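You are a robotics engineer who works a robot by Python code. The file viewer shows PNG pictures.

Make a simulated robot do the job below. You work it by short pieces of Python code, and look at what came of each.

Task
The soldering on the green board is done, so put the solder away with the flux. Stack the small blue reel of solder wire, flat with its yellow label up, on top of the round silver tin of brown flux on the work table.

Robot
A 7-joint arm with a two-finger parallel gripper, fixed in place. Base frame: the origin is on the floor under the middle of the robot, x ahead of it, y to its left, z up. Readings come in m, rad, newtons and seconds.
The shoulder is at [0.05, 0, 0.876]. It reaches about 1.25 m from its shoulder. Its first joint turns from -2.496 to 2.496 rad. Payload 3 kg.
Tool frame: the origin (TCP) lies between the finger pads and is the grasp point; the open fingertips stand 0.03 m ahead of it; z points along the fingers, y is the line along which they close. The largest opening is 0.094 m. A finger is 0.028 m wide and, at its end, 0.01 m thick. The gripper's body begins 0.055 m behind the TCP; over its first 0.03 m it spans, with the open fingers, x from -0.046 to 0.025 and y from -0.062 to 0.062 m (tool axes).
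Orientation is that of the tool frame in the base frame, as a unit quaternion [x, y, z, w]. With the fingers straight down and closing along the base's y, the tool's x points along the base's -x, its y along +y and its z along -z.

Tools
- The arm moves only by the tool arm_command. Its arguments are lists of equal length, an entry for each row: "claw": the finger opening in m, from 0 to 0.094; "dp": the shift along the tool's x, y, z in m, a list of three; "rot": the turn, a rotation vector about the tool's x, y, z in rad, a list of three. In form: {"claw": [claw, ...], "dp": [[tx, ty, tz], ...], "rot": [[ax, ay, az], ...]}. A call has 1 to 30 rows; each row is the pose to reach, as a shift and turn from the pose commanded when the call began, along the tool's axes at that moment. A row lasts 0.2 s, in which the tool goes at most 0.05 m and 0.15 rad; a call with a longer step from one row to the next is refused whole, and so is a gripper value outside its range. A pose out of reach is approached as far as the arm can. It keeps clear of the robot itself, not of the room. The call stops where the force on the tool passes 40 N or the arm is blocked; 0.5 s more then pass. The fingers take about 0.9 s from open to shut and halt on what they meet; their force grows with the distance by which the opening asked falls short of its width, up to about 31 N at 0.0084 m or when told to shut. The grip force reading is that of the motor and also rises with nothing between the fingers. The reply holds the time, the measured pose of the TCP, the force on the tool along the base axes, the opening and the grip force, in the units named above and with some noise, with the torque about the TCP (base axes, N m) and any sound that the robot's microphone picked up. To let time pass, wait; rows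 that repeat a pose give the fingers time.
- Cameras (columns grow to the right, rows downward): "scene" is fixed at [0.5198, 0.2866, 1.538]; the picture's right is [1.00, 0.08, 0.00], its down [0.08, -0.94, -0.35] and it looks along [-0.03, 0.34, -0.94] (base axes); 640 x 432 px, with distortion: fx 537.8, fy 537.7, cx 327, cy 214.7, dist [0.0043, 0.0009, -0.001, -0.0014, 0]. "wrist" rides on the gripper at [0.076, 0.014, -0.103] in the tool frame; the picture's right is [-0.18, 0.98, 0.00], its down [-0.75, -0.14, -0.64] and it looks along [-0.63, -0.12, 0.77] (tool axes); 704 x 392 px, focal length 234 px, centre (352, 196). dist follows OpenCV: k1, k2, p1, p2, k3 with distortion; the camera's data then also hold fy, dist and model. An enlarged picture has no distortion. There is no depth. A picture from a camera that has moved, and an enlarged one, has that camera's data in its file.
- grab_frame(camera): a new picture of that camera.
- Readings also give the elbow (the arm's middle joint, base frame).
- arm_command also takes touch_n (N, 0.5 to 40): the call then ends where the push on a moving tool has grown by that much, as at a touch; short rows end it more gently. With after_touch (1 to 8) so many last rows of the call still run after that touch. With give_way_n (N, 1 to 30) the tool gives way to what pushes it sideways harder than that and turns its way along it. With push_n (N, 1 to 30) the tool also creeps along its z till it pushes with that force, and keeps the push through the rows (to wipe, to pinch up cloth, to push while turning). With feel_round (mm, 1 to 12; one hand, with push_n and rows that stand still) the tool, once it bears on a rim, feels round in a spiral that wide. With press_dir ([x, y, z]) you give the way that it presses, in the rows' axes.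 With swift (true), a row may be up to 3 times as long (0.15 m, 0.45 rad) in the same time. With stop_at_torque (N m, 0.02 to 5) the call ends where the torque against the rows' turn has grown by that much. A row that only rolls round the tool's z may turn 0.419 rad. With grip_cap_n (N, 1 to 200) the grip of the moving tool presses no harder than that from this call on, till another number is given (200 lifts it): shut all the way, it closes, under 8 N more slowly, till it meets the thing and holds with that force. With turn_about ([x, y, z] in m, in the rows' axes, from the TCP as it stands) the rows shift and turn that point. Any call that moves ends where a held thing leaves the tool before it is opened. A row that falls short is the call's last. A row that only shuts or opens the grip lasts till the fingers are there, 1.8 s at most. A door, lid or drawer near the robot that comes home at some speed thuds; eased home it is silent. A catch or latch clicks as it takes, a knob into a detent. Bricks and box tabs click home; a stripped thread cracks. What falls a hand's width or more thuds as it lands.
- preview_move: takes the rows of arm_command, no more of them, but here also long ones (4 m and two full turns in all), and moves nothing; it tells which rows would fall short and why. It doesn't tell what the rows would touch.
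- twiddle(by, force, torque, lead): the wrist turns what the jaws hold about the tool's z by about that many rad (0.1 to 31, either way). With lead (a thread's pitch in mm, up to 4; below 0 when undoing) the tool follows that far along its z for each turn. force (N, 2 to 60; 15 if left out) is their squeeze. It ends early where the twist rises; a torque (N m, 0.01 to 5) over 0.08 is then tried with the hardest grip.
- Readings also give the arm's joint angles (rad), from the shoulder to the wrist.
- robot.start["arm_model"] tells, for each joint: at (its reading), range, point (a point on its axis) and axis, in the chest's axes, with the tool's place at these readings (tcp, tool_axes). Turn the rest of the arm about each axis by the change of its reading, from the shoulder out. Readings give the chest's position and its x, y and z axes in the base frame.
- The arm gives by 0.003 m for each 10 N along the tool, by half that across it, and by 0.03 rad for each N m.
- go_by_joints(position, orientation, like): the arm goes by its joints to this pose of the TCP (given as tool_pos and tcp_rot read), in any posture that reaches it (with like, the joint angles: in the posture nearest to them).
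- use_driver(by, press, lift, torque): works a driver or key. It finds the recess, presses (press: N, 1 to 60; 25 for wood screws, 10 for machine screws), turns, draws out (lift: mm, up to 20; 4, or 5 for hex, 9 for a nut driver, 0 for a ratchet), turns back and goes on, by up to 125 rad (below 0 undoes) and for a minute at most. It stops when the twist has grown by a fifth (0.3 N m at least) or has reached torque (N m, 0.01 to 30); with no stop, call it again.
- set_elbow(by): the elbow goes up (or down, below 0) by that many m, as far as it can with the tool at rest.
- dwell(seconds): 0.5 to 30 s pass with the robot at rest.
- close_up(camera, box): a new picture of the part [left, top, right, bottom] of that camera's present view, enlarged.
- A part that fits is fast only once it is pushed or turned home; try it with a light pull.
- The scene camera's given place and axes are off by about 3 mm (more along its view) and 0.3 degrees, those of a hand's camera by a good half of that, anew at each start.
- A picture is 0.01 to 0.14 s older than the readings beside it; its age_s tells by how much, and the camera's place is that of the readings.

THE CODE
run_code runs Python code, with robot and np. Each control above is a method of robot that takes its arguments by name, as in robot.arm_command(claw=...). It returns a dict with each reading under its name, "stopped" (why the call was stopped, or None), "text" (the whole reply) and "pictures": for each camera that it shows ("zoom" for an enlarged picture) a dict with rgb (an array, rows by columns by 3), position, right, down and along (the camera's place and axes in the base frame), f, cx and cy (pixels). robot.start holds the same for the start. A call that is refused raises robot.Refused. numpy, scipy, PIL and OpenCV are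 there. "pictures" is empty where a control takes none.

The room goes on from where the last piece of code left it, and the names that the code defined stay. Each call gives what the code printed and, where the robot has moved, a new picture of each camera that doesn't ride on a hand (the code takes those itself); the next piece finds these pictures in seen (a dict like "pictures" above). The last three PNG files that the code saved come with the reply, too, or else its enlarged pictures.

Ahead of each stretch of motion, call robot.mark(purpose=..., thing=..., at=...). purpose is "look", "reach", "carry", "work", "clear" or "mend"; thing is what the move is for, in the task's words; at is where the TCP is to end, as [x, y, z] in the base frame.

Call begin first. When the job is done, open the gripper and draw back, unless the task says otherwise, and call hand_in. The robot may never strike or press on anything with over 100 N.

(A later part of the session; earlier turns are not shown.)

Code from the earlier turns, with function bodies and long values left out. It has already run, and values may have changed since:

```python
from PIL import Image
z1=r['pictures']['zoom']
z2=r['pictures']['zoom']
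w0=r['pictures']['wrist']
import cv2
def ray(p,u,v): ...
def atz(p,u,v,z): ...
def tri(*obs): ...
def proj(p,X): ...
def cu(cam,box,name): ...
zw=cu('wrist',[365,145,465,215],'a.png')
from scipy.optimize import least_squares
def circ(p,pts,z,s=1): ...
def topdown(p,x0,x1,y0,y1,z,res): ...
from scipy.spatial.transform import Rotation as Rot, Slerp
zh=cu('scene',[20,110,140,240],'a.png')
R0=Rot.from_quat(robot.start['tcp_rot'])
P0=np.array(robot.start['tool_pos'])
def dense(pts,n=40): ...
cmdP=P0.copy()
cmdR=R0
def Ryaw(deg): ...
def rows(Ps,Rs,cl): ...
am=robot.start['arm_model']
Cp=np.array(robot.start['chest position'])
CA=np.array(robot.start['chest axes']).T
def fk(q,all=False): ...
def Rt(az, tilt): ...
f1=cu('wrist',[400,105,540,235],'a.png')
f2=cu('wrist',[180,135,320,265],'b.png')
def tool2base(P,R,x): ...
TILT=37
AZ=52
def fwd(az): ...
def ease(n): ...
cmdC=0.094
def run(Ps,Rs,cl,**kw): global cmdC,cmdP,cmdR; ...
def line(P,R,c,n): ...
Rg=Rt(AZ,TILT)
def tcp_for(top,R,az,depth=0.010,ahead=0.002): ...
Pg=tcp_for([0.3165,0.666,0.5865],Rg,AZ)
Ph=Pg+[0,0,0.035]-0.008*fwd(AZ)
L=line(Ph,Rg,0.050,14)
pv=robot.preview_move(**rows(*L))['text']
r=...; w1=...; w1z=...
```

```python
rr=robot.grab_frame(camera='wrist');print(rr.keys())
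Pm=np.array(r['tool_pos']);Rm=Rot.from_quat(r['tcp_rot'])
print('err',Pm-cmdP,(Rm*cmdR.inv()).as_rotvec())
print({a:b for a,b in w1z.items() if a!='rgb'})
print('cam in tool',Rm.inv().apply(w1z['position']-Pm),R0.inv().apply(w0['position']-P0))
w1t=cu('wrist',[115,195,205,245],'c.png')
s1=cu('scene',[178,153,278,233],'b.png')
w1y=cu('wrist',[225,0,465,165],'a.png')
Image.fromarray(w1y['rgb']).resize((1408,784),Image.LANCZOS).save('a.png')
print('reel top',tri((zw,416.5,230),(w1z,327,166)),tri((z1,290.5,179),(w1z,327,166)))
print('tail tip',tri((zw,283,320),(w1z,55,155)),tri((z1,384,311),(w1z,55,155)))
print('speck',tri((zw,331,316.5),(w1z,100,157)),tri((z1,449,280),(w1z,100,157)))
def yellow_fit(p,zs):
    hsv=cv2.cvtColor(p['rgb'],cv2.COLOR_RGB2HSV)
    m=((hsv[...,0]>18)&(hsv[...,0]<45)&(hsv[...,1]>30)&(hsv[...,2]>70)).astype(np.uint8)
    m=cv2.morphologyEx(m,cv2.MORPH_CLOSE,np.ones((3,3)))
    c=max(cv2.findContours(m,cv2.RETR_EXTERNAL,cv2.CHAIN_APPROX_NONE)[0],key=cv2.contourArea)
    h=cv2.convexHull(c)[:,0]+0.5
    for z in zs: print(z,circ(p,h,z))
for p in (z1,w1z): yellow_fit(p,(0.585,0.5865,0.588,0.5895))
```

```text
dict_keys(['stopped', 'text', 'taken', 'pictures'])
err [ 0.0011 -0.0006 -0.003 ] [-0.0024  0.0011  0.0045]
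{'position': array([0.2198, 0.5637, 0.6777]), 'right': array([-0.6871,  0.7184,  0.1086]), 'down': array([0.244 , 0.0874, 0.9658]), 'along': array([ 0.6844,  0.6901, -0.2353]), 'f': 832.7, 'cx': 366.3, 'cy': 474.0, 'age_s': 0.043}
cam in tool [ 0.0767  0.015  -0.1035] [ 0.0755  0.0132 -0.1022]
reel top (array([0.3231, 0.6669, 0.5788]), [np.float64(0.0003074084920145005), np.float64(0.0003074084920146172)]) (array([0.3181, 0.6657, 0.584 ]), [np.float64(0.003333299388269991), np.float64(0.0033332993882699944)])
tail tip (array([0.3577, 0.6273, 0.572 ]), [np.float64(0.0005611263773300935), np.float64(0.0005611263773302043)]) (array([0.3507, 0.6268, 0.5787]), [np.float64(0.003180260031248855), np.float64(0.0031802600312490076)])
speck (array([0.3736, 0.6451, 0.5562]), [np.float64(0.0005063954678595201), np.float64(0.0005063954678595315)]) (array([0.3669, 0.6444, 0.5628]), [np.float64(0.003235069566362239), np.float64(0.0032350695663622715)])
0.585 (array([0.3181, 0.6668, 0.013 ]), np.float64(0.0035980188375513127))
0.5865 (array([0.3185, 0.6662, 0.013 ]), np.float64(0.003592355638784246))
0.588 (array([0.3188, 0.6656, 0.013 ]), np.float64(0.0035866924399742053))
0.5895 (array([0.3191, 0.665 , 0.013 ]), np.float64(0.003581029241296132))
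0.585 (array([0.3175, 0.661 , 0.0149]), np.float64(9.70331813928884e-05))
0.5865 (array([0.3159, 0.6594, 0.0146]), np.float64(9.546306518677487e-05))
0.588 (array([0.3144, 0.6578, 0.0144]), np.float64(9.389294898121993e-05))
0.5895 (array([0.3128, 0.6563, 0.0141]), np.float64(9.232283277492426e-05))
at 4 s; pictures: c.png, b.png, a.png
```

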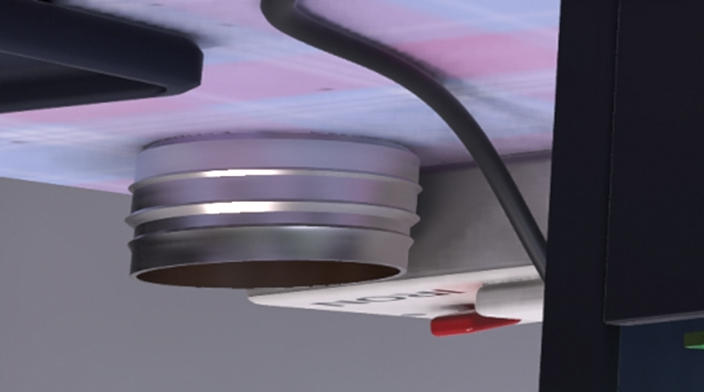

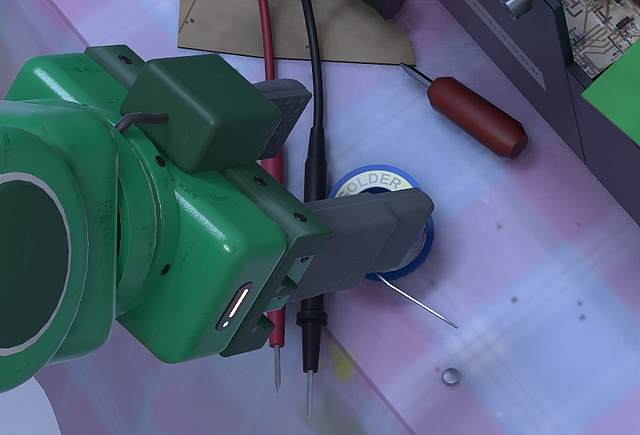

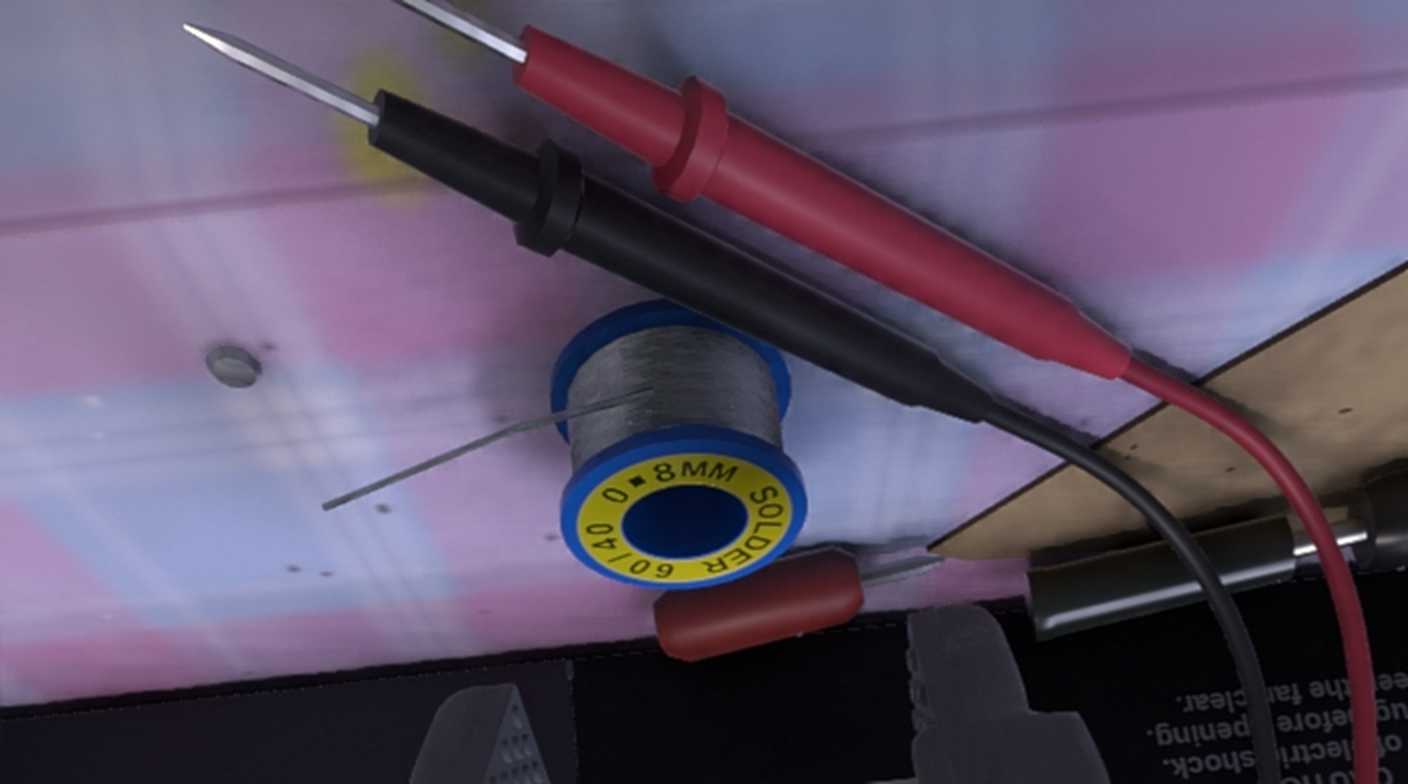

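```python
h=lambda u,v:(u/2,v/2)
# tool poses that belong to each wrist picture, from the camera data
def camR(p): return np.array([p['right'],p['down'],p['along']]).T
Rct=Rot.concatenate([R0.inv()*Rot.from_matrix(camR(w0)),Rm.inv()*Rot.from_matrix(camR(w1))]).mean()
static={
'reel':[(z1,290.5,178.7),(zw,416.5,231),(w1z,327,167.3)],
'blob':[(z1,377,367),(zw,232.5,290),(w1y,*h(233,370))],
'tail':[(z1,384,311.5),(zw,283,320),(w1y,*h(323,507))],
'btip':[(z1,215,416),(zw,152.5,194),(w1y,*h(184,26))],
'bend':[(z1,216,361),(zw,213,177.5),(w1y,*h(376,116))],
'brear':[(z1,*h(448,168)),(w1y,*h(988,408))],
's1':[(z1,449,280),(zw,331,316.5),(w1y,*h(383,509))],
's2':[(z1,526.5,301),(zw,319,372),(w1y,*h(293,569))],
's3':[(z1,524,284.5),(zw,334.5,367),(w1y,*h(326,574))],
's4':[(z1,361.5,360),(zw,239.5,273.5),(w1y,*h(268,346))],
'pc':[(z1,337,13),(w1y,*h(928,550))],
'pc2':[(s1,178,46),(f1,*h(717,110)),(w1,500,52)],
'tin':[(z2,327.5,213.5),(w1t,269,272.5)],
}
def isw(p): return p['position'][2]<1.4
def corr(p,x):
    q=dict(p);e=x[6:12] if isw(p) else x[:6];C=camR(p)
    q['position']=p['position']+C@e[:3];C=C@Rot.from_rotvec(e[3:]).as_matrix()
    q['right'],q['down'],q['along']=C.T;return q
def toolobs(t):
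    sx,sz,y1,y2=t
    return [(zh,P0,R0,(-sx,y1,sz),h(678,243),.001),(zh,P0,R0,(-sx,-y2,sz),h(612,505),.001),(zh,P0,R0,(-sx,-y1,sz),h(591,583),.001),
    (s1,Pm,Rm,(-sx,y1,sz),(127,59),.001),(s1,Pm,Rm,(-sx,-y2,sz),(260,181),.001),(s1,Pm,Rm,(-sx,-y1,sz),(301,217),.001)]+\
    [(w,P,R,(sx,y,sz),uv,.0008) for w,P,R in ((w0,P0,R0),(w1,Pm,Rm)) for y,uv in ((-y1,(195,276)),(-y2,(254,269.5)),(y2,(413.5,252.5)),(y1,(487.5,244)))]+\
    [(f1,P0,R0,(.014,.047,.03),h(447,107),.001),(f1,P0,R0,(-.014,.047,.03),h(440,352),.001),(f2,P0,R0,(.014,-.047,.03),h(829,91),.001),(f2,P0,R0,(-.014,-.047,.03),h(924,297),.001),
     (w1y,Pm,Rm,(.014,.0246,.03),h(908,612),.001),(w1y,Pm,Rm,(.014,-.0246,.03),h(516,684),.001)]
def rres(p,u,v,X):
    o,d=ray(p,u,v);w=X-o;return w-d*(w@d),np.linalg.norm(w)
def BA():
    names=list(static)
    def res(x):
        out=[x[:3]/[.003,.003,.005],x[3:6]/.005,x[6:9]/.002,x[9:12]/.003]
        for i,n in enumerate(names):
            for p,u,v in static[n]:
                e,D=rres(corr(p,x),u,v,x[16+3*i:19+3*i]);out.append(e/(0.0005+0.001*D*isw(p)))
        for p,P,R,X,uv,s in toolobs(x[12:16]):
            out.append(rres(corr(p,x),*uv,P+R.apply(X))[0]/s)
        return np.concatenate(out)
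    x0=np.concatenate([np.zeros(12),[.02,-.06,.04,.02]]+[tri(*static[n])[0] for n in names])
    s=least_squares(res,x0,x_scale=0.001);x=s.x
    print('scene',x[:6],'wrist',x[6:12],'screws',x[12:16],'rms',np.sqrt(np.mean(s.fun**2)),np.abs(s.fun).max())
    for i,n in enumerate(names): print(n,x[16+3*i:19+3*i])
    print(s.fun[-60:].reshape(-1,3).round(1).tolist())
    return x
X=BA()
for z in (0.579,0.581,0.583):
    print(z,circ(corr(z1,X),[(465,362),(582,251),(698,355),(582,467),(500,283),(664,435)],z,2),circ(corr(w1y,X),[(560,520),(807,510),(680,590),(590,567),(770,562)],z,2))
```

```text
scene [ 0.0022  0.0013 -0.0025 -0.0024  0.0037  0.0028] wrist [ 0.0012 -0.001   0.0025 -0.002   0.0015  0.0001] screws [ 0.0246 -0.0645  0.0392  0.0213] rms 0.3549683967437693 1.4198427080801268
reel [0.322  0.6675 0.5801]
blob [0.3531 0.6152 0.5593]
tail [0.3554 0.6285 0.5739]
btip [0.3065 0.5937 0.5646]
bend [0.3041 0.6117 0.564 ]
brear [0.2922 0.706  0.5616]
s1 [0.3716 0.6463 0.5579]
s2 [0.3966 0.6415 0.5577]
s3 [0.3952 0.6469 0.5576]
s4 [0.3477 0.6178 0.5578]
pc [0.3244 0.7349 0.5587]
pc2 [0.2358 0.7353 0.5589]
tin [0.8412 0.6052 0.5877]
[[-0.4, -0.4, -0.0], [-0.3, 0.2, 0.2], [-0.1, 0.0, 0.1], [0.6, -0.3, -0.3], [0.7, 0.3, -0.1], [0.5, 0.2, -0.0], [0.2, -0.1, 0.4], [0.4, 0.3, 0.2], [0.0, 1.0, 0.3], [-0.3, 1.4, 0.6], [0.0, -0.2, -0.1], [0.1, -0.3, -0.1], [1.1, -0.7, -0.3], [1.1, -0.3, -0.2], [-0.4, -0.0, -0.2], [-0.1, 0.1, -0.0], [-0.4, 1.0, -0.7], [0.4, 1.1, -0.3], [1.4, -0.7, 0.3], [-0.1, 0.0, -0.1]]
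0.579 (array([0.3219, 0.6678, 0.0182]), np.float64(0.0003054934148167855)) (array([0.3232, 0.6688, 0.0181]), np.float64(0.00034399623216904707))
0.581 (array([0.3223, 0.667 , 0.0182]), np.float64(0.0003048575593918197)) (array([0.3211, 0.6667, 0.0178]), np.float64(0.0003369260803792809))
0.583 (array([0.3227, 0.6663, 0.0182]), np.float64(0.00030422170395996706)) (array([0.319 , 0.6646, 0.0174]), np.float64(0.0003298559286353739))
at 4 s; pictures: none, as the robot has not moved
```

```python
bias=np.array([0.0,-0.0006,-0.0028])
top=np.array([0.322,0.6675,0.580])
Pg=tcp_for(top,Rg,AZ);print(Pg)
robot.mark(purpose='reach',thing='small blue reel of solder wire',at=Pg.tolist())
r=run(*line(Pg-bias,Rg,0.050,6),touch_n=4)
w2=cu('wrist',[250,75,450,195],'a.png');Image.fromarray(w2['rgb']).resize((1408,784),Image.LANCZOS).save('a.png')
s2=cu('scene',[188,153,288,233],'b.png')
def toolpose(w):
    R=Rot.from_matrix(camR(w))*Rct.inv();return w['position']-R.apply([0.076,0.014,-0.103]),R
P,R=toolpose(w2);print(P,P-Pg,(R*Rg.inv()).as_rotvec())
```

```text
[0.3165 0.6605 0.6024]
time: 7.1
tool_pos: [0.3169, 0.6608, 0.6012]
tcp_rot: [-0.417, 0.852, 0.139, 0.286]
wrist_force: [0.2, 0.0, 0.7]
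ft_torque: [0.01, 0.0, -0.02]
opening: 0.0491
grip_force: 0.1
joint angles: [-0.85, 0.405, -0.471, 0.401, 0.742, -0.105, 0.147]
elbow: [0.1563, 0.4774, 1.0423]
joints allow a turn about the tool's z of: [3.142, -3.142]
chest position: [0.0017, -0.0002, 0.9654]
chest axes: [[1.0, 0.0003, -0.001], [-0.0003, 1.0, 0.0009], [0.001, -0.0009, 1.0]]
[0.3149 0.6612 0.6033] [-0.0017  0.0007  0.0009] [-0.0001  0.0002  0.0034]
at 7 s; pictures: scene, a.png, b.png
```

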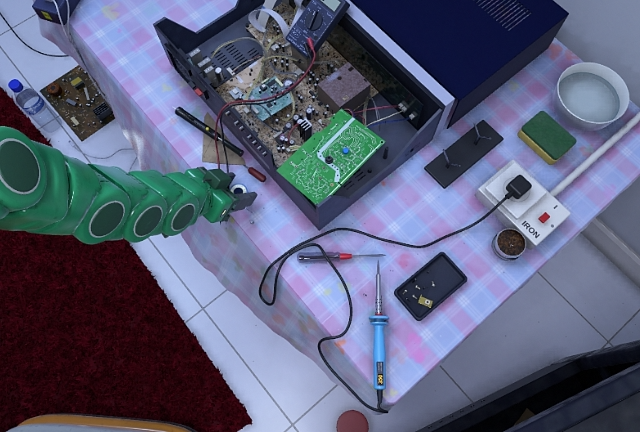

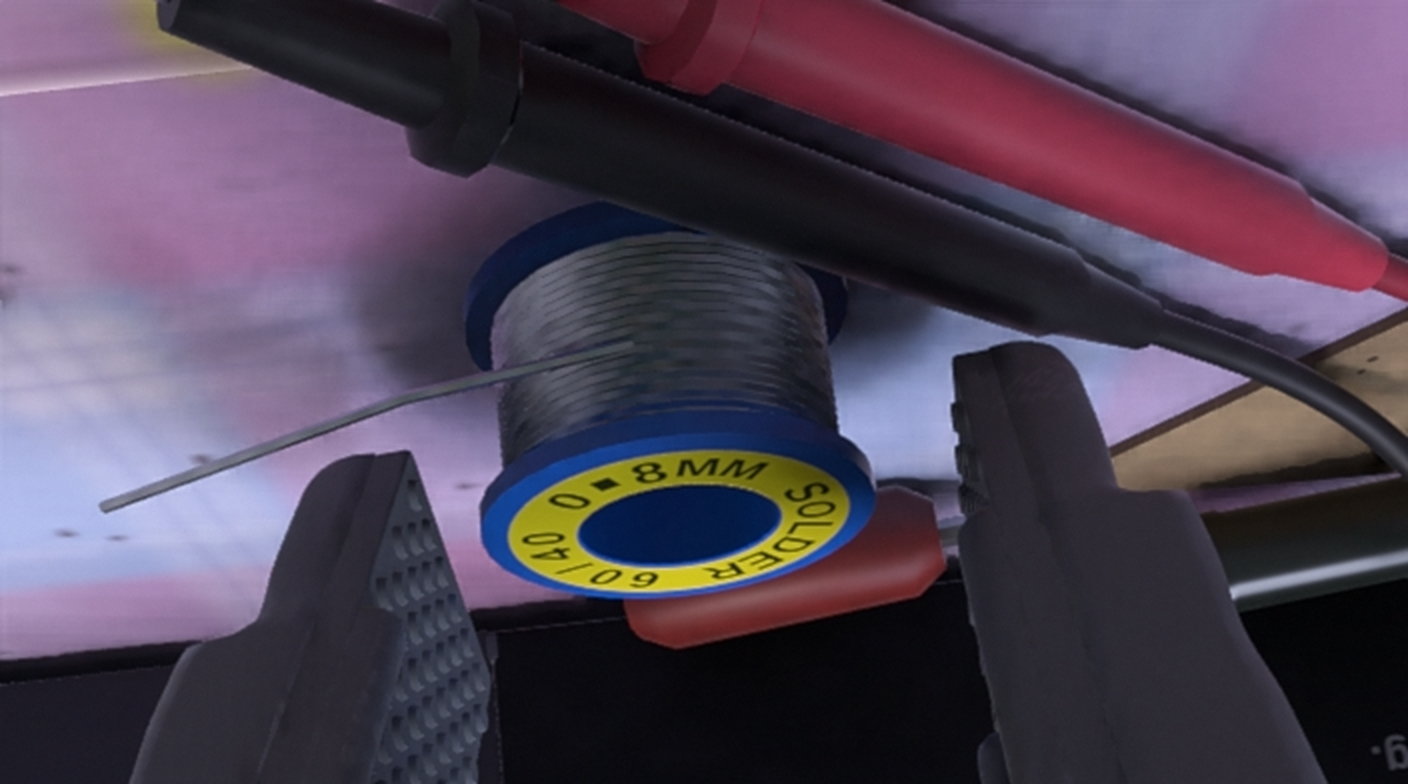

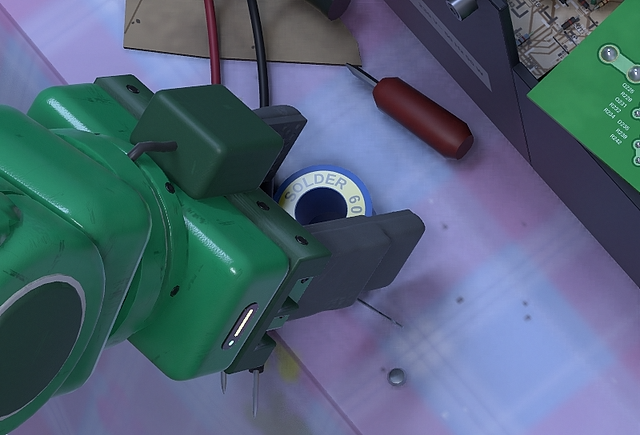

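```python
r=run([cmdP],[cmdR],[0.0],grip_cap_n=18)
w3=cu('wrist',[250,75,450,195],'a.png');Image.fromarray(w3['rgb']).resize((1408,784),Image.LANCZOS).save('a.png')
zc=corr(z2,X)
print('tin bot',circ(zc,[(405,470),(615,662),(470,603),(425,545),(700,645),(540,648)],0.558,2))
for z in (0.582,0.585,0.588): print('tin rim',z,circ(zc,[(635,254),(838,440),(675,601),(473,405),(520,294),(790,552),(775,305),(530,540)],z,2))
for z in (0.574,0.577,0.58):print('flux',z,circ(zc,[(620,278),(700,299),(760,350),(795,410),(807,470),(560,289)],z,2))
```

```text
time: 8.4
tool_pos: [0.3168, 0.6616, 0.6031]
tcp_rot: [-0.417, 0.852, 0.141, 0.284]
wrist_force: [-0.5, 1.0, 0.4]
mean force: [-0.16, 0.12, -0.2]
ft_torque: [-0.02, 0.02, 0.01]
opening: 0.0351
grip_force: 18.3
joint angles: [-0.84, 0.403, -0.478, 0.4, 0.731, -0.103, 0.166]
elbow: [0.1566, 0.4782, 1.0416]
joints allow a turn about the tool's z of: [3.142, -3.142]
chest position: [0.0017, -0.0002, 0.9654]
chest axes: [[1.0, 0.0003, -0.001], [-0.0003, 1.0, 0.0009], [0.001, -0.0009, 1.0]]
tin bot (array([0.8419, 0.6064, 0.0293]), np.float64(0.00015672479287352423))
tin rim 0.582 (array([0.8431, 0.6077, 0.0273]), np.float64(0.000539185855799925))
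tin rim 0.585 (array([0.8421, 0.6067, 0.0272]), np.float64(0.0005374971876093981))
tin rim 0.588 (array([0.8411, 0.6057, 0.0271]), np.float64(0.0005358085194636236))
flux 0.574 (array([0.8423, 0.6072, 0.026 ]), np.float64(0.00027518064447898394))
flux 0.577 (array([0.8413, 0.6062, 0.0259]), np.float64(0.0002743259485565863))
flux 0.58 (array([0.8404, 0.6052, 0.0258]), np.float64(0.0002734712524606851))
at 8 s; pictures: scene, a.png
```

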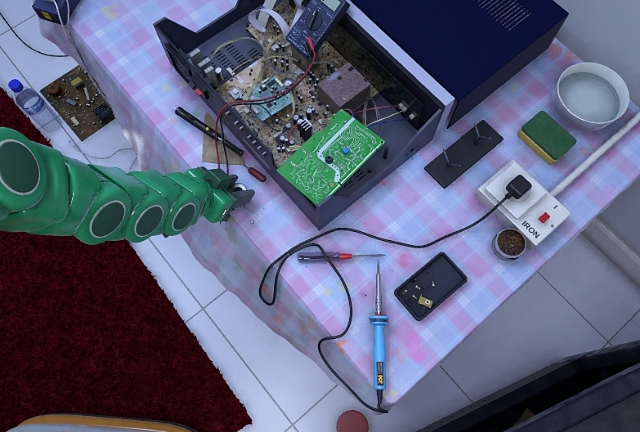

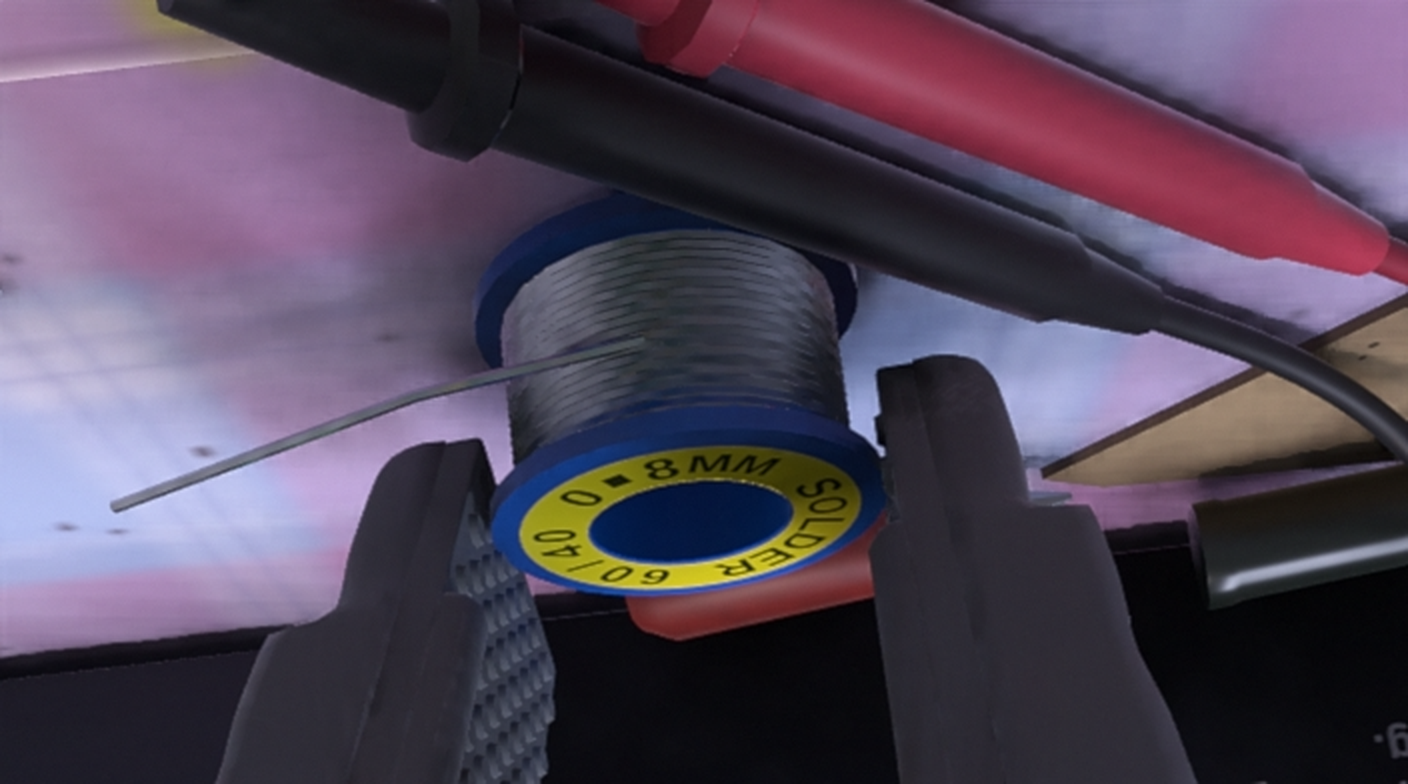

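```python
from math import comb
off=Rg.inv().apply(top-Pg)   # reel top in the tool frame
AZ2=38;Rp=Rt(AZ2,TILT)
tin=np.array([0.842,0.6064,0.576])
Pp=tin+[0,0,0.0222]-Rp.apply(off)
Pa=Pp+[0,0,0.032]-bias
ctrl=np.array([cmdP,cmdP+[0,0,0.10],[0.30,0.56,0.80],[0.50,0.44,0.76],[0.78,0.56,0.73],Pa+[0,0,0.05],Pa])
t=np.linspace(0,1,600)[:,None];n=len(ctrl)-1
B=sum(comb(n,i)*t**i*(1-t)**(n-i)*ctrl[i] for i in range(n+1))
sl=np.r_[0,np.cumsum(np.linalg.norm(np.diff(B,axis=0),axis=1))];print(sl[-1])
s=ease(28)
Ps=[np.array([np.interp(k*sl[-1],sl,B[:,j]) for j in range(3)]) for k in s]
Rs=[Rt(AZ+(AZ2-AZ)*k,TILT) for k in s]
print(np.array([p+R.apply(off) for p,R in zip(Ps,Rs)]))
pv=robot.preview_move(**rows(Ps+[Pp-bias-[0,0,0.005]],Rs+[Rp],[0]*29))['text'];print(pv)
if 'every row' in pv:
    robot.mark(purpose='carry',thing='small blue reel of solder wire',at=Pp.tolist())
    r=run(Ps,Rs,[0.0]*28)
    w4=cu('wrist',[250,45,450,185],'a.png');Image.fromarray(w4['rgb']).resize((1408,784),Image.LANCZOS).save('a.png')
    s4=cu('scene',[465,208,565,288],'b.png')
    w4f=robot.grab_frame(camera='wrist')['pictures']['wrist'];Image.fromarray(w4f['rgb']).save('c.png')
```

```text
0.6840198813829285
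[[0.322  0.6681 0.585 ]
 [0.322  0.6678 0.5914]
 [0.3219 0.6666 0.6019]
 [0.3221 0.6634 0.6163]
 [0.3231 0.6574 0.6338]
 [0.3263 0.6475 0.6533]
 [0.3338 0.6334 0.6733]
 [0.3474 0.6162 0.6916]
 [0.3682 0.598  0.7064]
 [0.3953 0.5812 0.7169]
 [0.4272 0.567  0.7233]
 [0.4624 0.5562 0.7265]
 [0.4995 0.5488 0.7272]
 [0.5377 0.5446 0.7259]
 [0.5759 0.5434 0.723 ]
 [0.6136 0.5447 0.7191]
 [0.65   0.5483 0.7142]
 [0.6846 0.5536 0.7086]
 [0.7169 0.5604 0.7023]
 [0.7465 0.5681 0.6956]
 [0.7729 0.5764 0.6883]
 [0.7958 0.5847 0.6803]
 [0.8146 0.5926 0.6716]
 [0.8288 0.5994 0.6618]
 [0.8376 0.6043 0.6512]
 [0.8412 0.6065 0.6415]
 [0.842  0.607  0.6351]
 [0.842  0.607  0.633 ]]
every row is in reach
time: 14.9
tool_pos: [0.8357, 0.6034, 0.6538]
tcp_rot: [-0.312, 0.896, 0.104, 0.299]
wrist_force: [-0.7, -0.5, -0.6]
ft_torque: [0.03, -0.01, -0.01]
opening: 0.0351
grip_force: 18.3
joint angles: [-0.85, 0.599, 0.124, 0.017, 0.117, 0.213, -0.119]
elbow: [0.5072, 0.3829, 0.9438]
joints allow a turn about the tool's z of: [3.142, -3.142]
chest position: [0.0103, -0.0117, 0.9665]
chest axes: [[0.9999, 0.0004, -0.0105], [-0.0003, 0.9999, 0.0113], [0.0105, -0.0113, 0.9999]]
at 15 s; pictures: scene, a.png, b.png, c.png
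```

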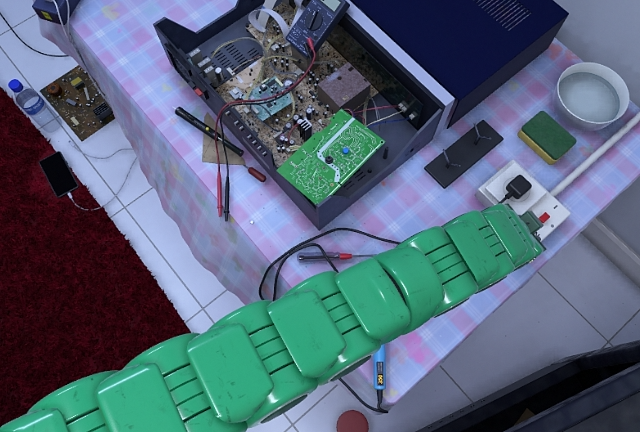

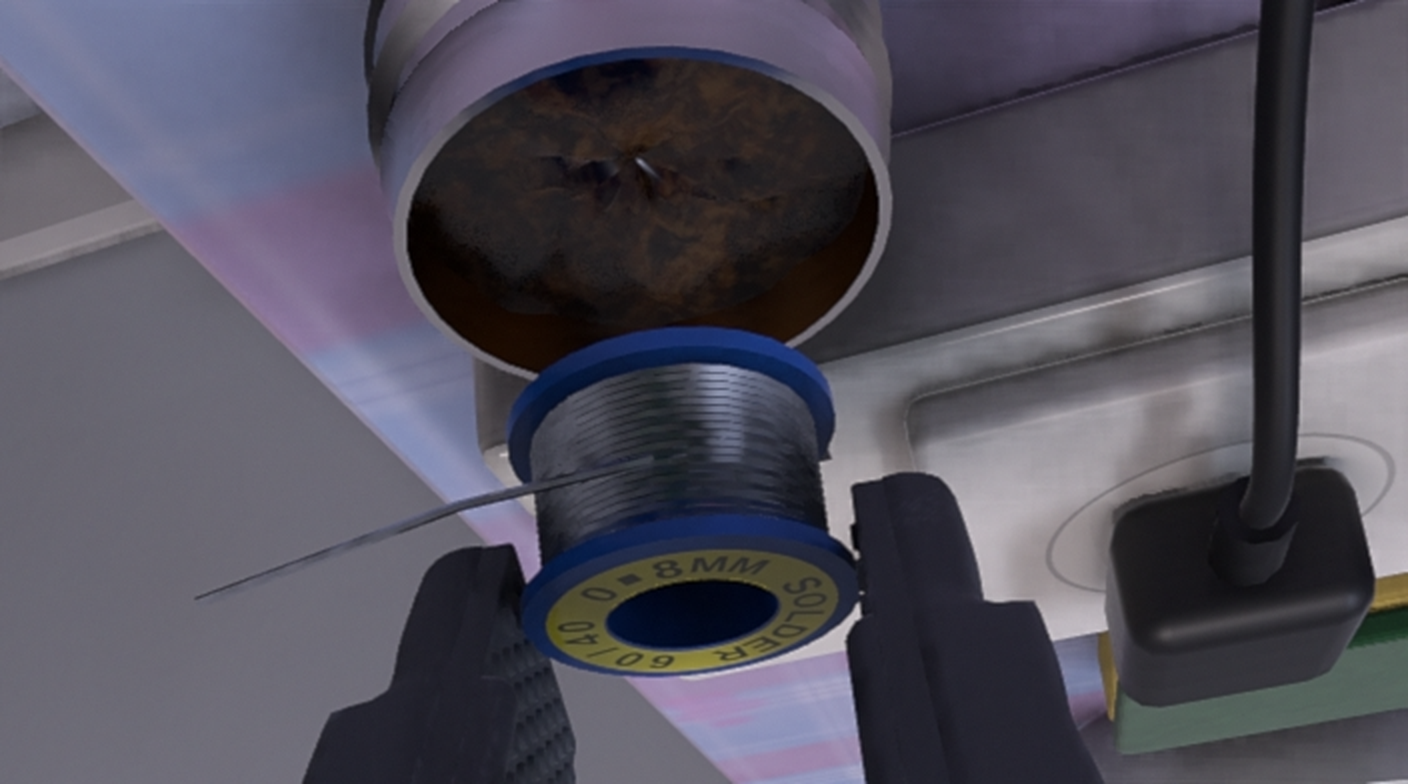

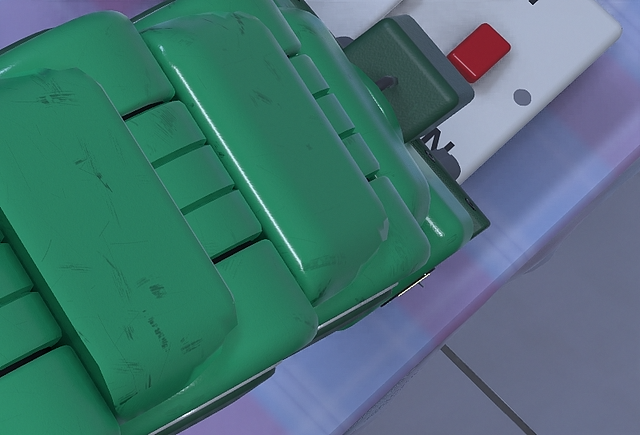

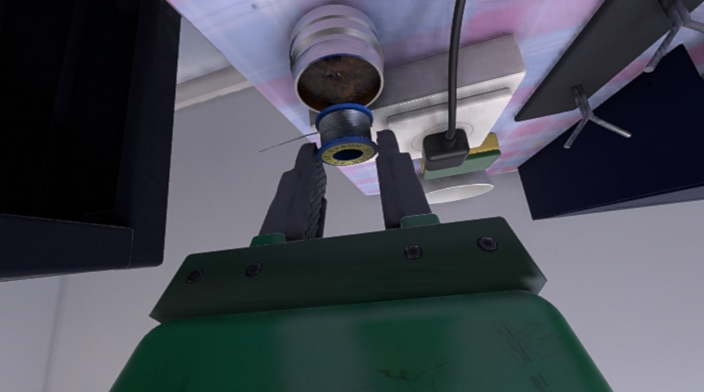

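```python
w5=cu('wrist',[250,45,450,185],'a.png')
for w in (w3,w4,w4f,w5):
    P,R=toolpose(w);print(P,(R*Rp.inv()).as_rotvec())
print('cmd',cmdP)
def ring(c,r): a=np.linspace(0,2*np.pi,60);return np.array(c)+np.c_[r*np.cos(a),r*np.sin(a),0*a]
def overlay(w,rings,name):
    im=cv2.resize(w['rgb'],None,fx=2,fy=2,interpolation=cv2.INTER_CUBIC)
    for g in rings:
        for u,v in proj(corr(w,X),g)*2: cv2.circle(im,(int(u),int(v)),1,(0,255,0),-1)
    Image.fromarray(im).save(name)
P,R=toolpose(w5);T=P+R.apply(off)
overlay(w5,[ring([0.842,0.6064,0.5857],0.0272),ring(T,0.018),ring(T-[0,0,0.0222],0.018)],'a.png')
print(np.abs(w5['rgb'].astype(int)-w4['rgb']).mean())
```

```text
[0.3165 0.662  0.6026] [0.0054 0.0035 0.2467]
[0.8351 0.6028 0.6545] [0.0018 0.0004 0.0064]
[0.8351 0.6028 0.6545] [0.0018 0.0004 0.0064]
[0.8351 0.6028 0.6545] [0.0018 0.0004 0.0064]
cmd [0.835  0.6015 0.6554]
3.0534675517934446
at 15 s; pictures: a.png
```

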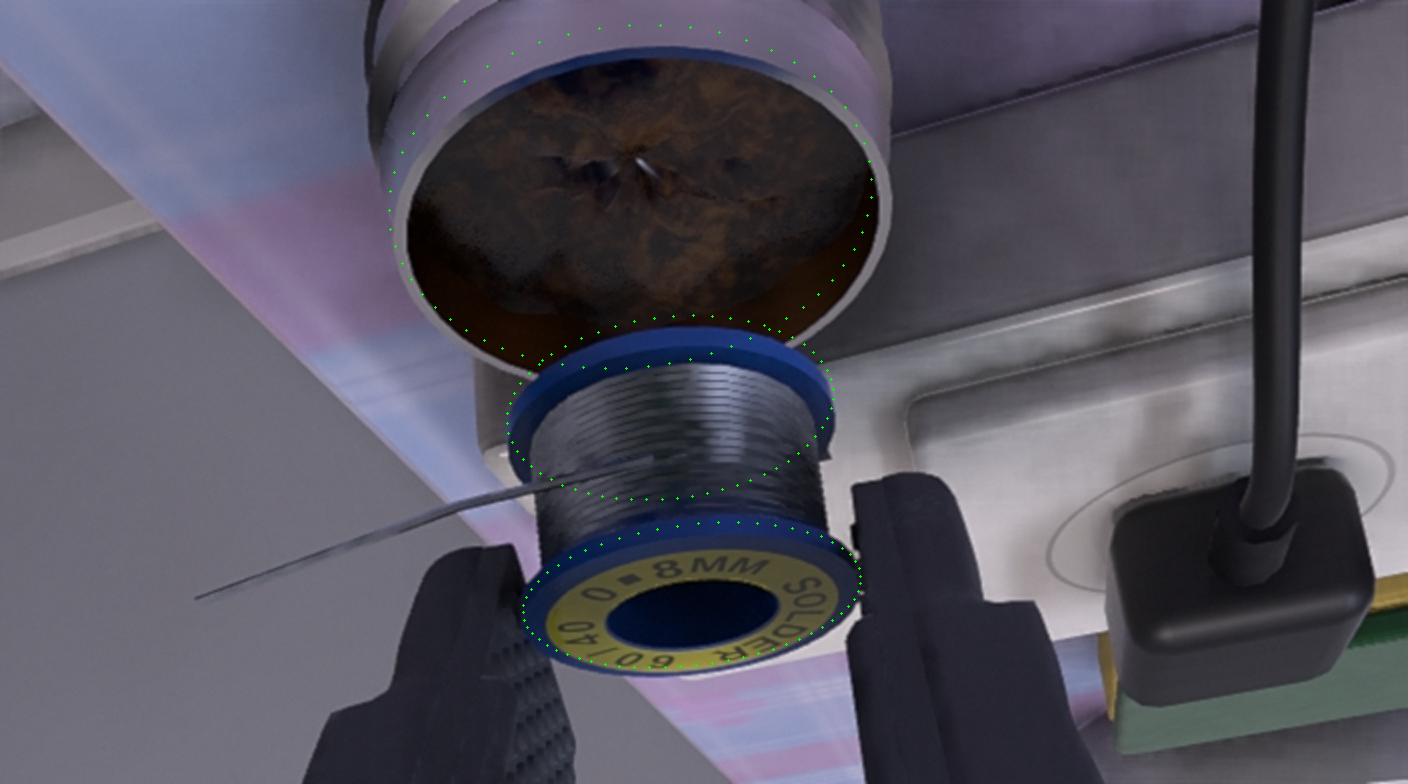

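```python
wc=corr(w5,X)
rim=[(394,240),(410,172),(470,107),(560,63),(665,46),(770,62),(850,112),(891,205),(870,280),(815,336),(500,367),(430,318)]
for z in (0.584,0.586,0.588,0.59):print('rim',z,circ(wc,rim,z,2))
rt=[(523,615),(540,648),(600,671),(665,676),(760,663),(830,630),(858,585)]
for z in (0.630,0.632,0.634):print('reel',z,circ(wc,rt,z,2))
fl=[(470,285),(530,312),(620,323),(740,300),(810,258),(850,218)]
for z in (0.575,0.578,0.581):print('flux',z,circ(wc,fl,z,2))
print('flux mid',[atz(wc,637/2,158/2,z) for z in (0.574,0.577,0.58)])
print('T',T, 'corner',P+R.apply([0.014,0,0.03]))
```

```text
rim 0.584 (array([0.8468, 0.6108, 0.0293]), np.float64(0.0002865457841807785))
rim 0.586 (array([0.8446, 0.6095, 0.0287]), np.float64(0.00028111461779859945))
rim 0.588 (array([0.8425, 0.6081, 0.0282]), np.float64(0.00027568345151327694))
rim 0.59 (array([0.8403, 0.6068, 0.0276]), np.float64(0.0002702522851790977))
reel 0.63 (array([0.8484, 0.6122, 0.0188]), np.float64(0.00040814081377044467))
reel 0.632 (array([0.8445, 0.6097, 0.0182]), np.float64(0.00039442618883598485))
reel 0.634 (array([0.8406, 0.6073, 0.0176]), np.float64(0.00038071156380503623))
flux 0.575 (array([0.8444, 0.6091, 0.0292]), np.float64(0.0001248836768354203))
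flux 0.578 (array([0.8415, 0.6073, 0.0285]), np.float64(0.00012161247269126471))
flux 0.581 (array([0.8385, 0.6055, 0.0277]), np.float64(0.00011834094754515842))
flux mid [array([0.8439, 0.609 , 0.574 ]), array([0.841 , 0.6072, 0.577 ]), array([0.8381, 0.6054, 0.58  ])]
T [0.842  0.6084 0.6321] corner [0.8404 0.6072 0.6221]
at 15 s; pictures: none, as the robot has not moved
```

```python
dz=np.cumsum([0.002,0.004,0.0045,0.004,0.003,0.002]+[0.0013]*12)
Ps=[cmdP+np.array([-0.0014,-0.0012,0])*min(1,d/0.015)-[0,0,d] for d in dz]
robot.mark(purpose='carry',thing='small blue reel of solder wire',at=(P+[-0.0014,-0.0012,-0.031]).tolist())
r=run(Ps,[Rp]*len(Ps),[0.0]*len(Ps),touch_n=2.0)
w6=cu('wrist',[250,65,450,205],'a.png');Image.fromarray(w6['rgb']).resize((1408,784),Image.LANCZOS).save('a.png')
print(toolpose(w6)[0])
```

```text
time: 18.5
tool_pos: [0.8342, 0.6024, 0.626]
tcp_rot: [-0.312, 0.896, 0.104, 0.299]
wrist_force: [-0.5, -0.1, 0.1]
ft_torque: [-0.02, 0.03, 0.02]
opening: 0.0351
grip_force: 17.4
joint angles: [-0.778, 0.618, 0.075, 0.005, 0.073, 0.209, -0.072]
elbow: [0.5113, 0.3757, 0.9173]
joints allow a turn about the tool's z of: [3.142, -2.967]
chest position: [0.0103, -0.0117, 0.9665]
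chest axes: [[0.9999, 0.0004, -0.0105], [-0.0003, 0.9999, 0.0113], [0.0105, -0.0113, 0.9999]]
stopped in row 15: the force on the tool changed by as much as was asked; the commanded pose now lies on the row's line, as far along as the tool got
[0.8351 0.6026 0.6265]
at 18 s; pictures: scene, a.png
```

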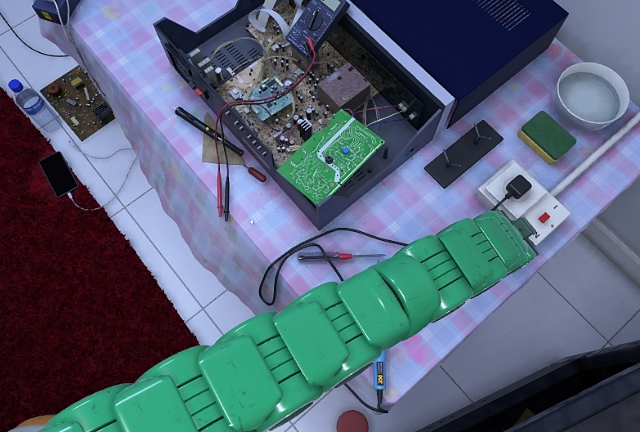

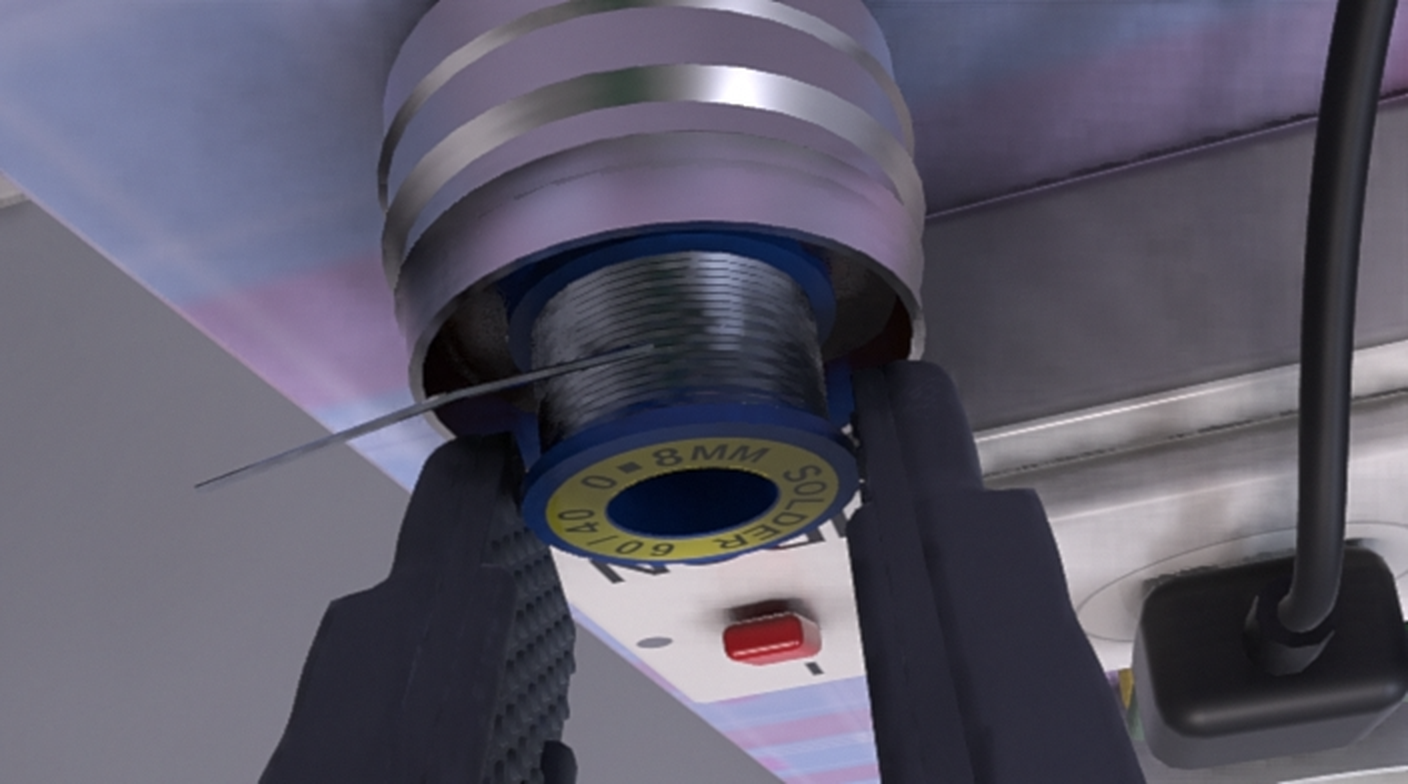

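```python
r=robot.dwell(seconds=0.6);print(r['text'])
w7=cu('wrist',[290,95,400,175],'a.png');print(toolpose(w7)[0])
Image.fromarray((255*(w7['rgb']/255.)**0.6).astype(np.uint8)).resize((1408,784),Image.LANCZOS).save('a.png')
```

```text
time: 19.1
tool_pos: [0.8341, 0.6022, 0.6257]
tcp_rot: [-0.312, 0.896, 0.104, 0.299]
wrist_force: [0.3, 0.1, -1.0]
mean force: [-0.11, 0.17, -0.79]
ft_torque: [-0.02, -0.01, 0.03]
opening: 0.0351
grip_force: 19.0
joint angles: [-0.778, 0.618, 0.075, 0.005, 0.073, 0.208, -0.072]
elbow: [0.5113, 0.3757, 0.9173]
chest position: [0.0103, -0.0117, 0.9665]
chest axes: [[0.9999, 0.0004, -0.0105], [-0.0003, 0.9999, 0.0113], [0.0105, -0.0113, 0.9999]]
[0.835  0.6025 0.6263]
at 19 s; pictures: scene, a.png
```

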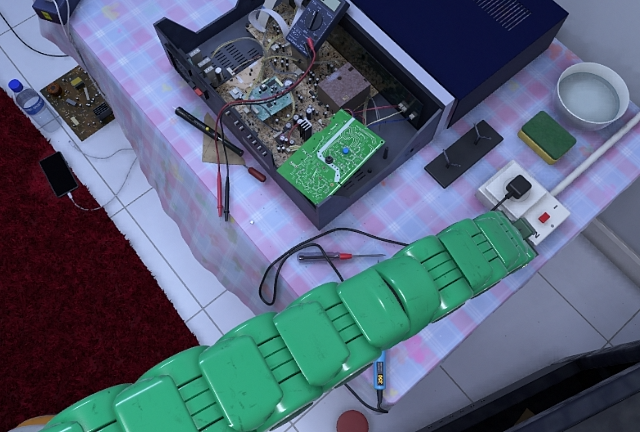

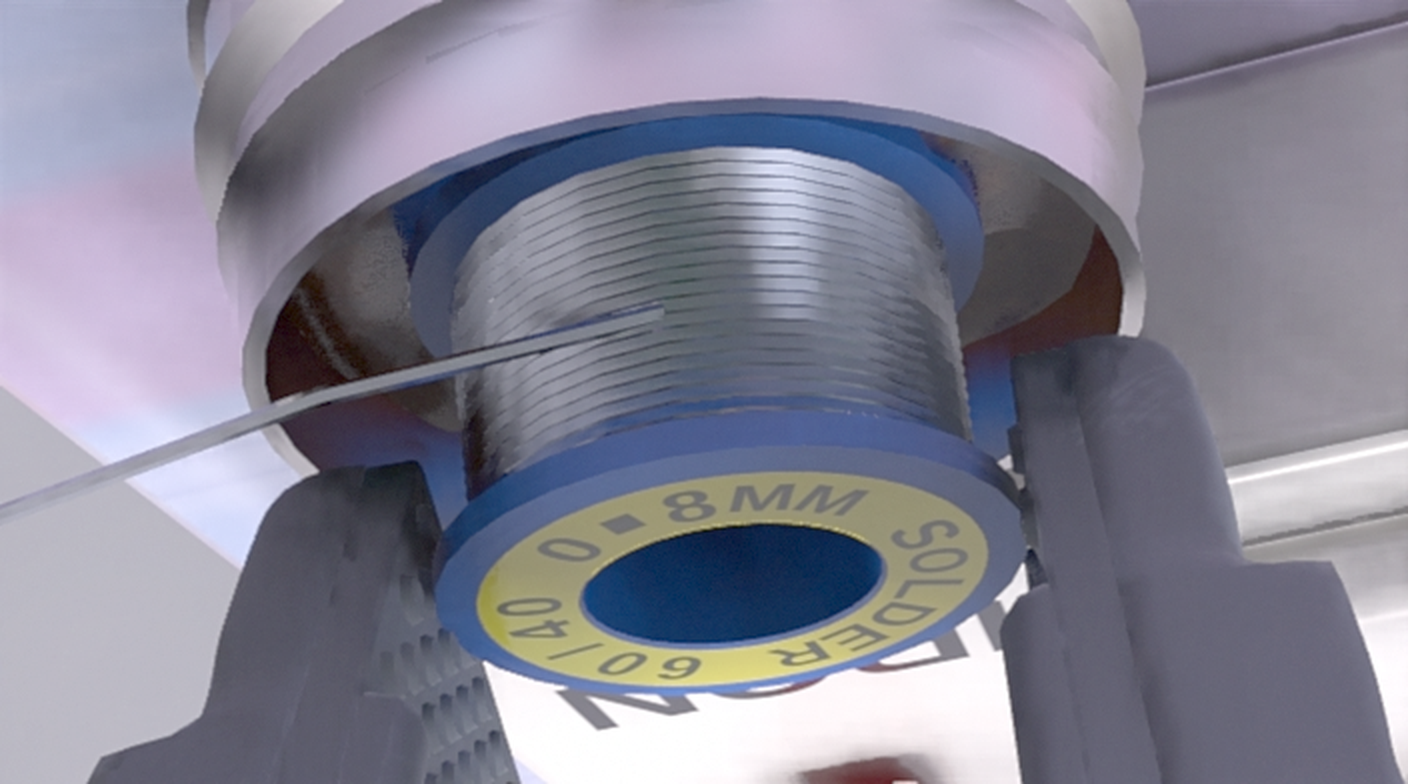

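```python
cmdR=Rp
dz=[0.0005,0.001,0.0015,0.002,0.002,0.002]
r=run([cmdP-[0,0,d] for d in dz],[Rp]*6,[0.0]*6,touch_n=4.0)
w8=cu('wrist',[290,95,400,175],'a.png');print(toolpose(w8)[0])
Image.fromarray((255*(w8['rgb']/255.)**0.6).astype(np.uint8)).resize((1408,784),Image.LANCZOS).save('a.png')
```

```text
time: 20.4
tool_pos: [0.8347, 0.6028, 0.6245]
tcp_rot: [-0.312, 0.896, 0.104, 0.3]
wrist_force: [1.4, -0.2, 1.4]
mean force: [0.87, -0.47, 2.12]
ft_torque: [0.06, -0.03, -0.02]
opening: 0.0351
grip_force: 18.5
joint angles: [-0.777, 0.618, 0.075, 0.007, 0.073, 0.206, -0.073]
elbow: [0.51, 0.3764, 0.9193]
joints allow a turn about the tool's z of: [3.142, -2.967]
chest position: [0.0103, -0.0117, 0.9665]
chest axes: [[0.9999, 0.0004, -0.0105], [-0.0003, 0.9999, 0.0114], [0.0105, -0.0114, 0.9999]]
[0.8343 0.6032 0.6243]
at 20 s; pictures: scene, a.png
```

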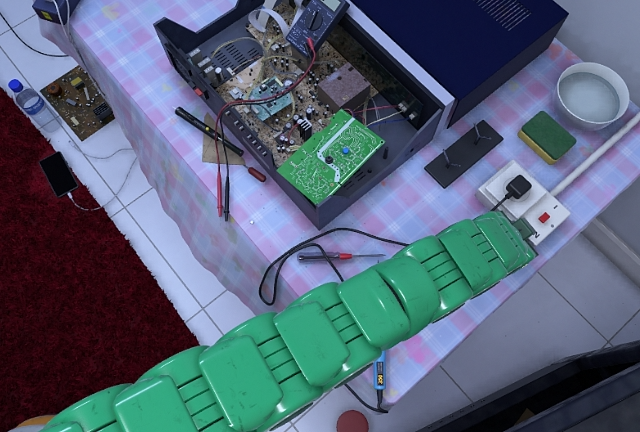

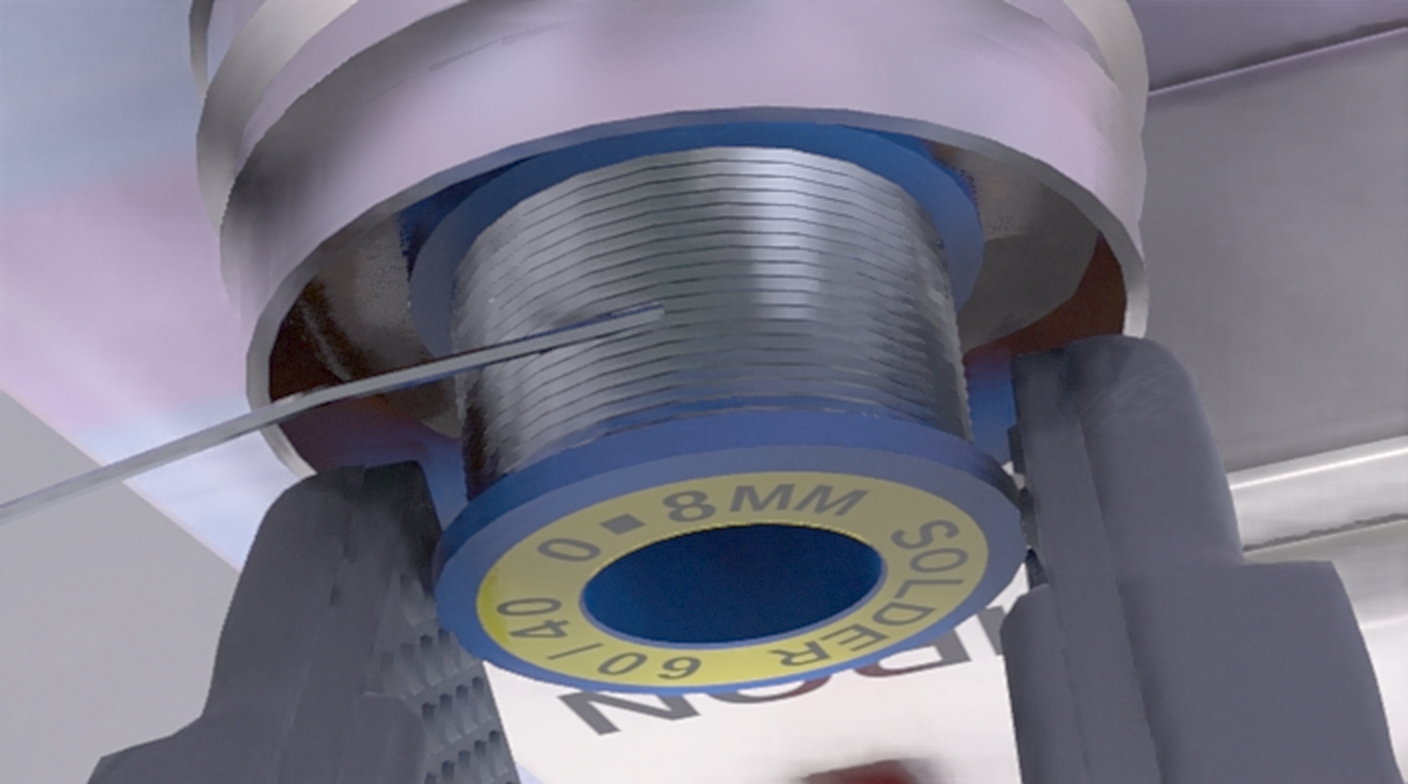

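```python
Pe=np.array([0.72,0.512,0.73])
robot.mark(purpose='clear',thing='small blue reel of solder wire',at=Pe.tolist())
ctrl=np.array([cmdP,cmdP+[0,0,0.05],cmdP+[0,0,0.095]-0.01*fwd(AZ2),Pe]);n=3
Ps=[sum(comb(n,i)*t**i*(1-t)**(n-i)*ctrl[i] for i in range(4)) for t in ease(12)]
cl=[0.05]*4+list(np.linspace(0.055,0.094,8))
r=run([cmdP]+Ps,[Rp]*13,[0.05]+cl)
w9=robot.grab_frame(camera='wrist')['pictures']['wrist'];u,v=proj(w9,[0.842,0.607,0.59])
w9z=cu('wrist',[int(u-55),int(v-38),int(u+55),int(v+38)],'a.png')
s9=cu('scene',[465,208,555,278],'b.png')
s10=cu('scene',[198,163,288,233],'c.png')
```

```text
time: 23.7
tool_pos: [0.7189, 0.5087, 0.7248]
tcp_rot: [-0.31, 0.896, 0.104, 0.3]
wrist_force: [0.2, 0.1, -0.9]
ft_torque: [-0.03, -0.03, -0.01]
opening: 0.094
grip_force: 0.1
joint angles: [-0.637, 0.384, -0.03, 0.344, 0.129, -0.01, -0.108]
elbow: [0.474, 0.3368, 1.1332]
joints allow a turn about the tool's z of: [6.283, -6.283]
chest position: [0.0103, -0.0117, 0.9665]
chest axes: [[0.9999, 0.0004, -0.0105], [-0.0003, 0.9999, 0.0114], [0.0105, -0.0114, 0.9999]]
at 24 s; pictures: scene, a.png, b.png, c.png
```

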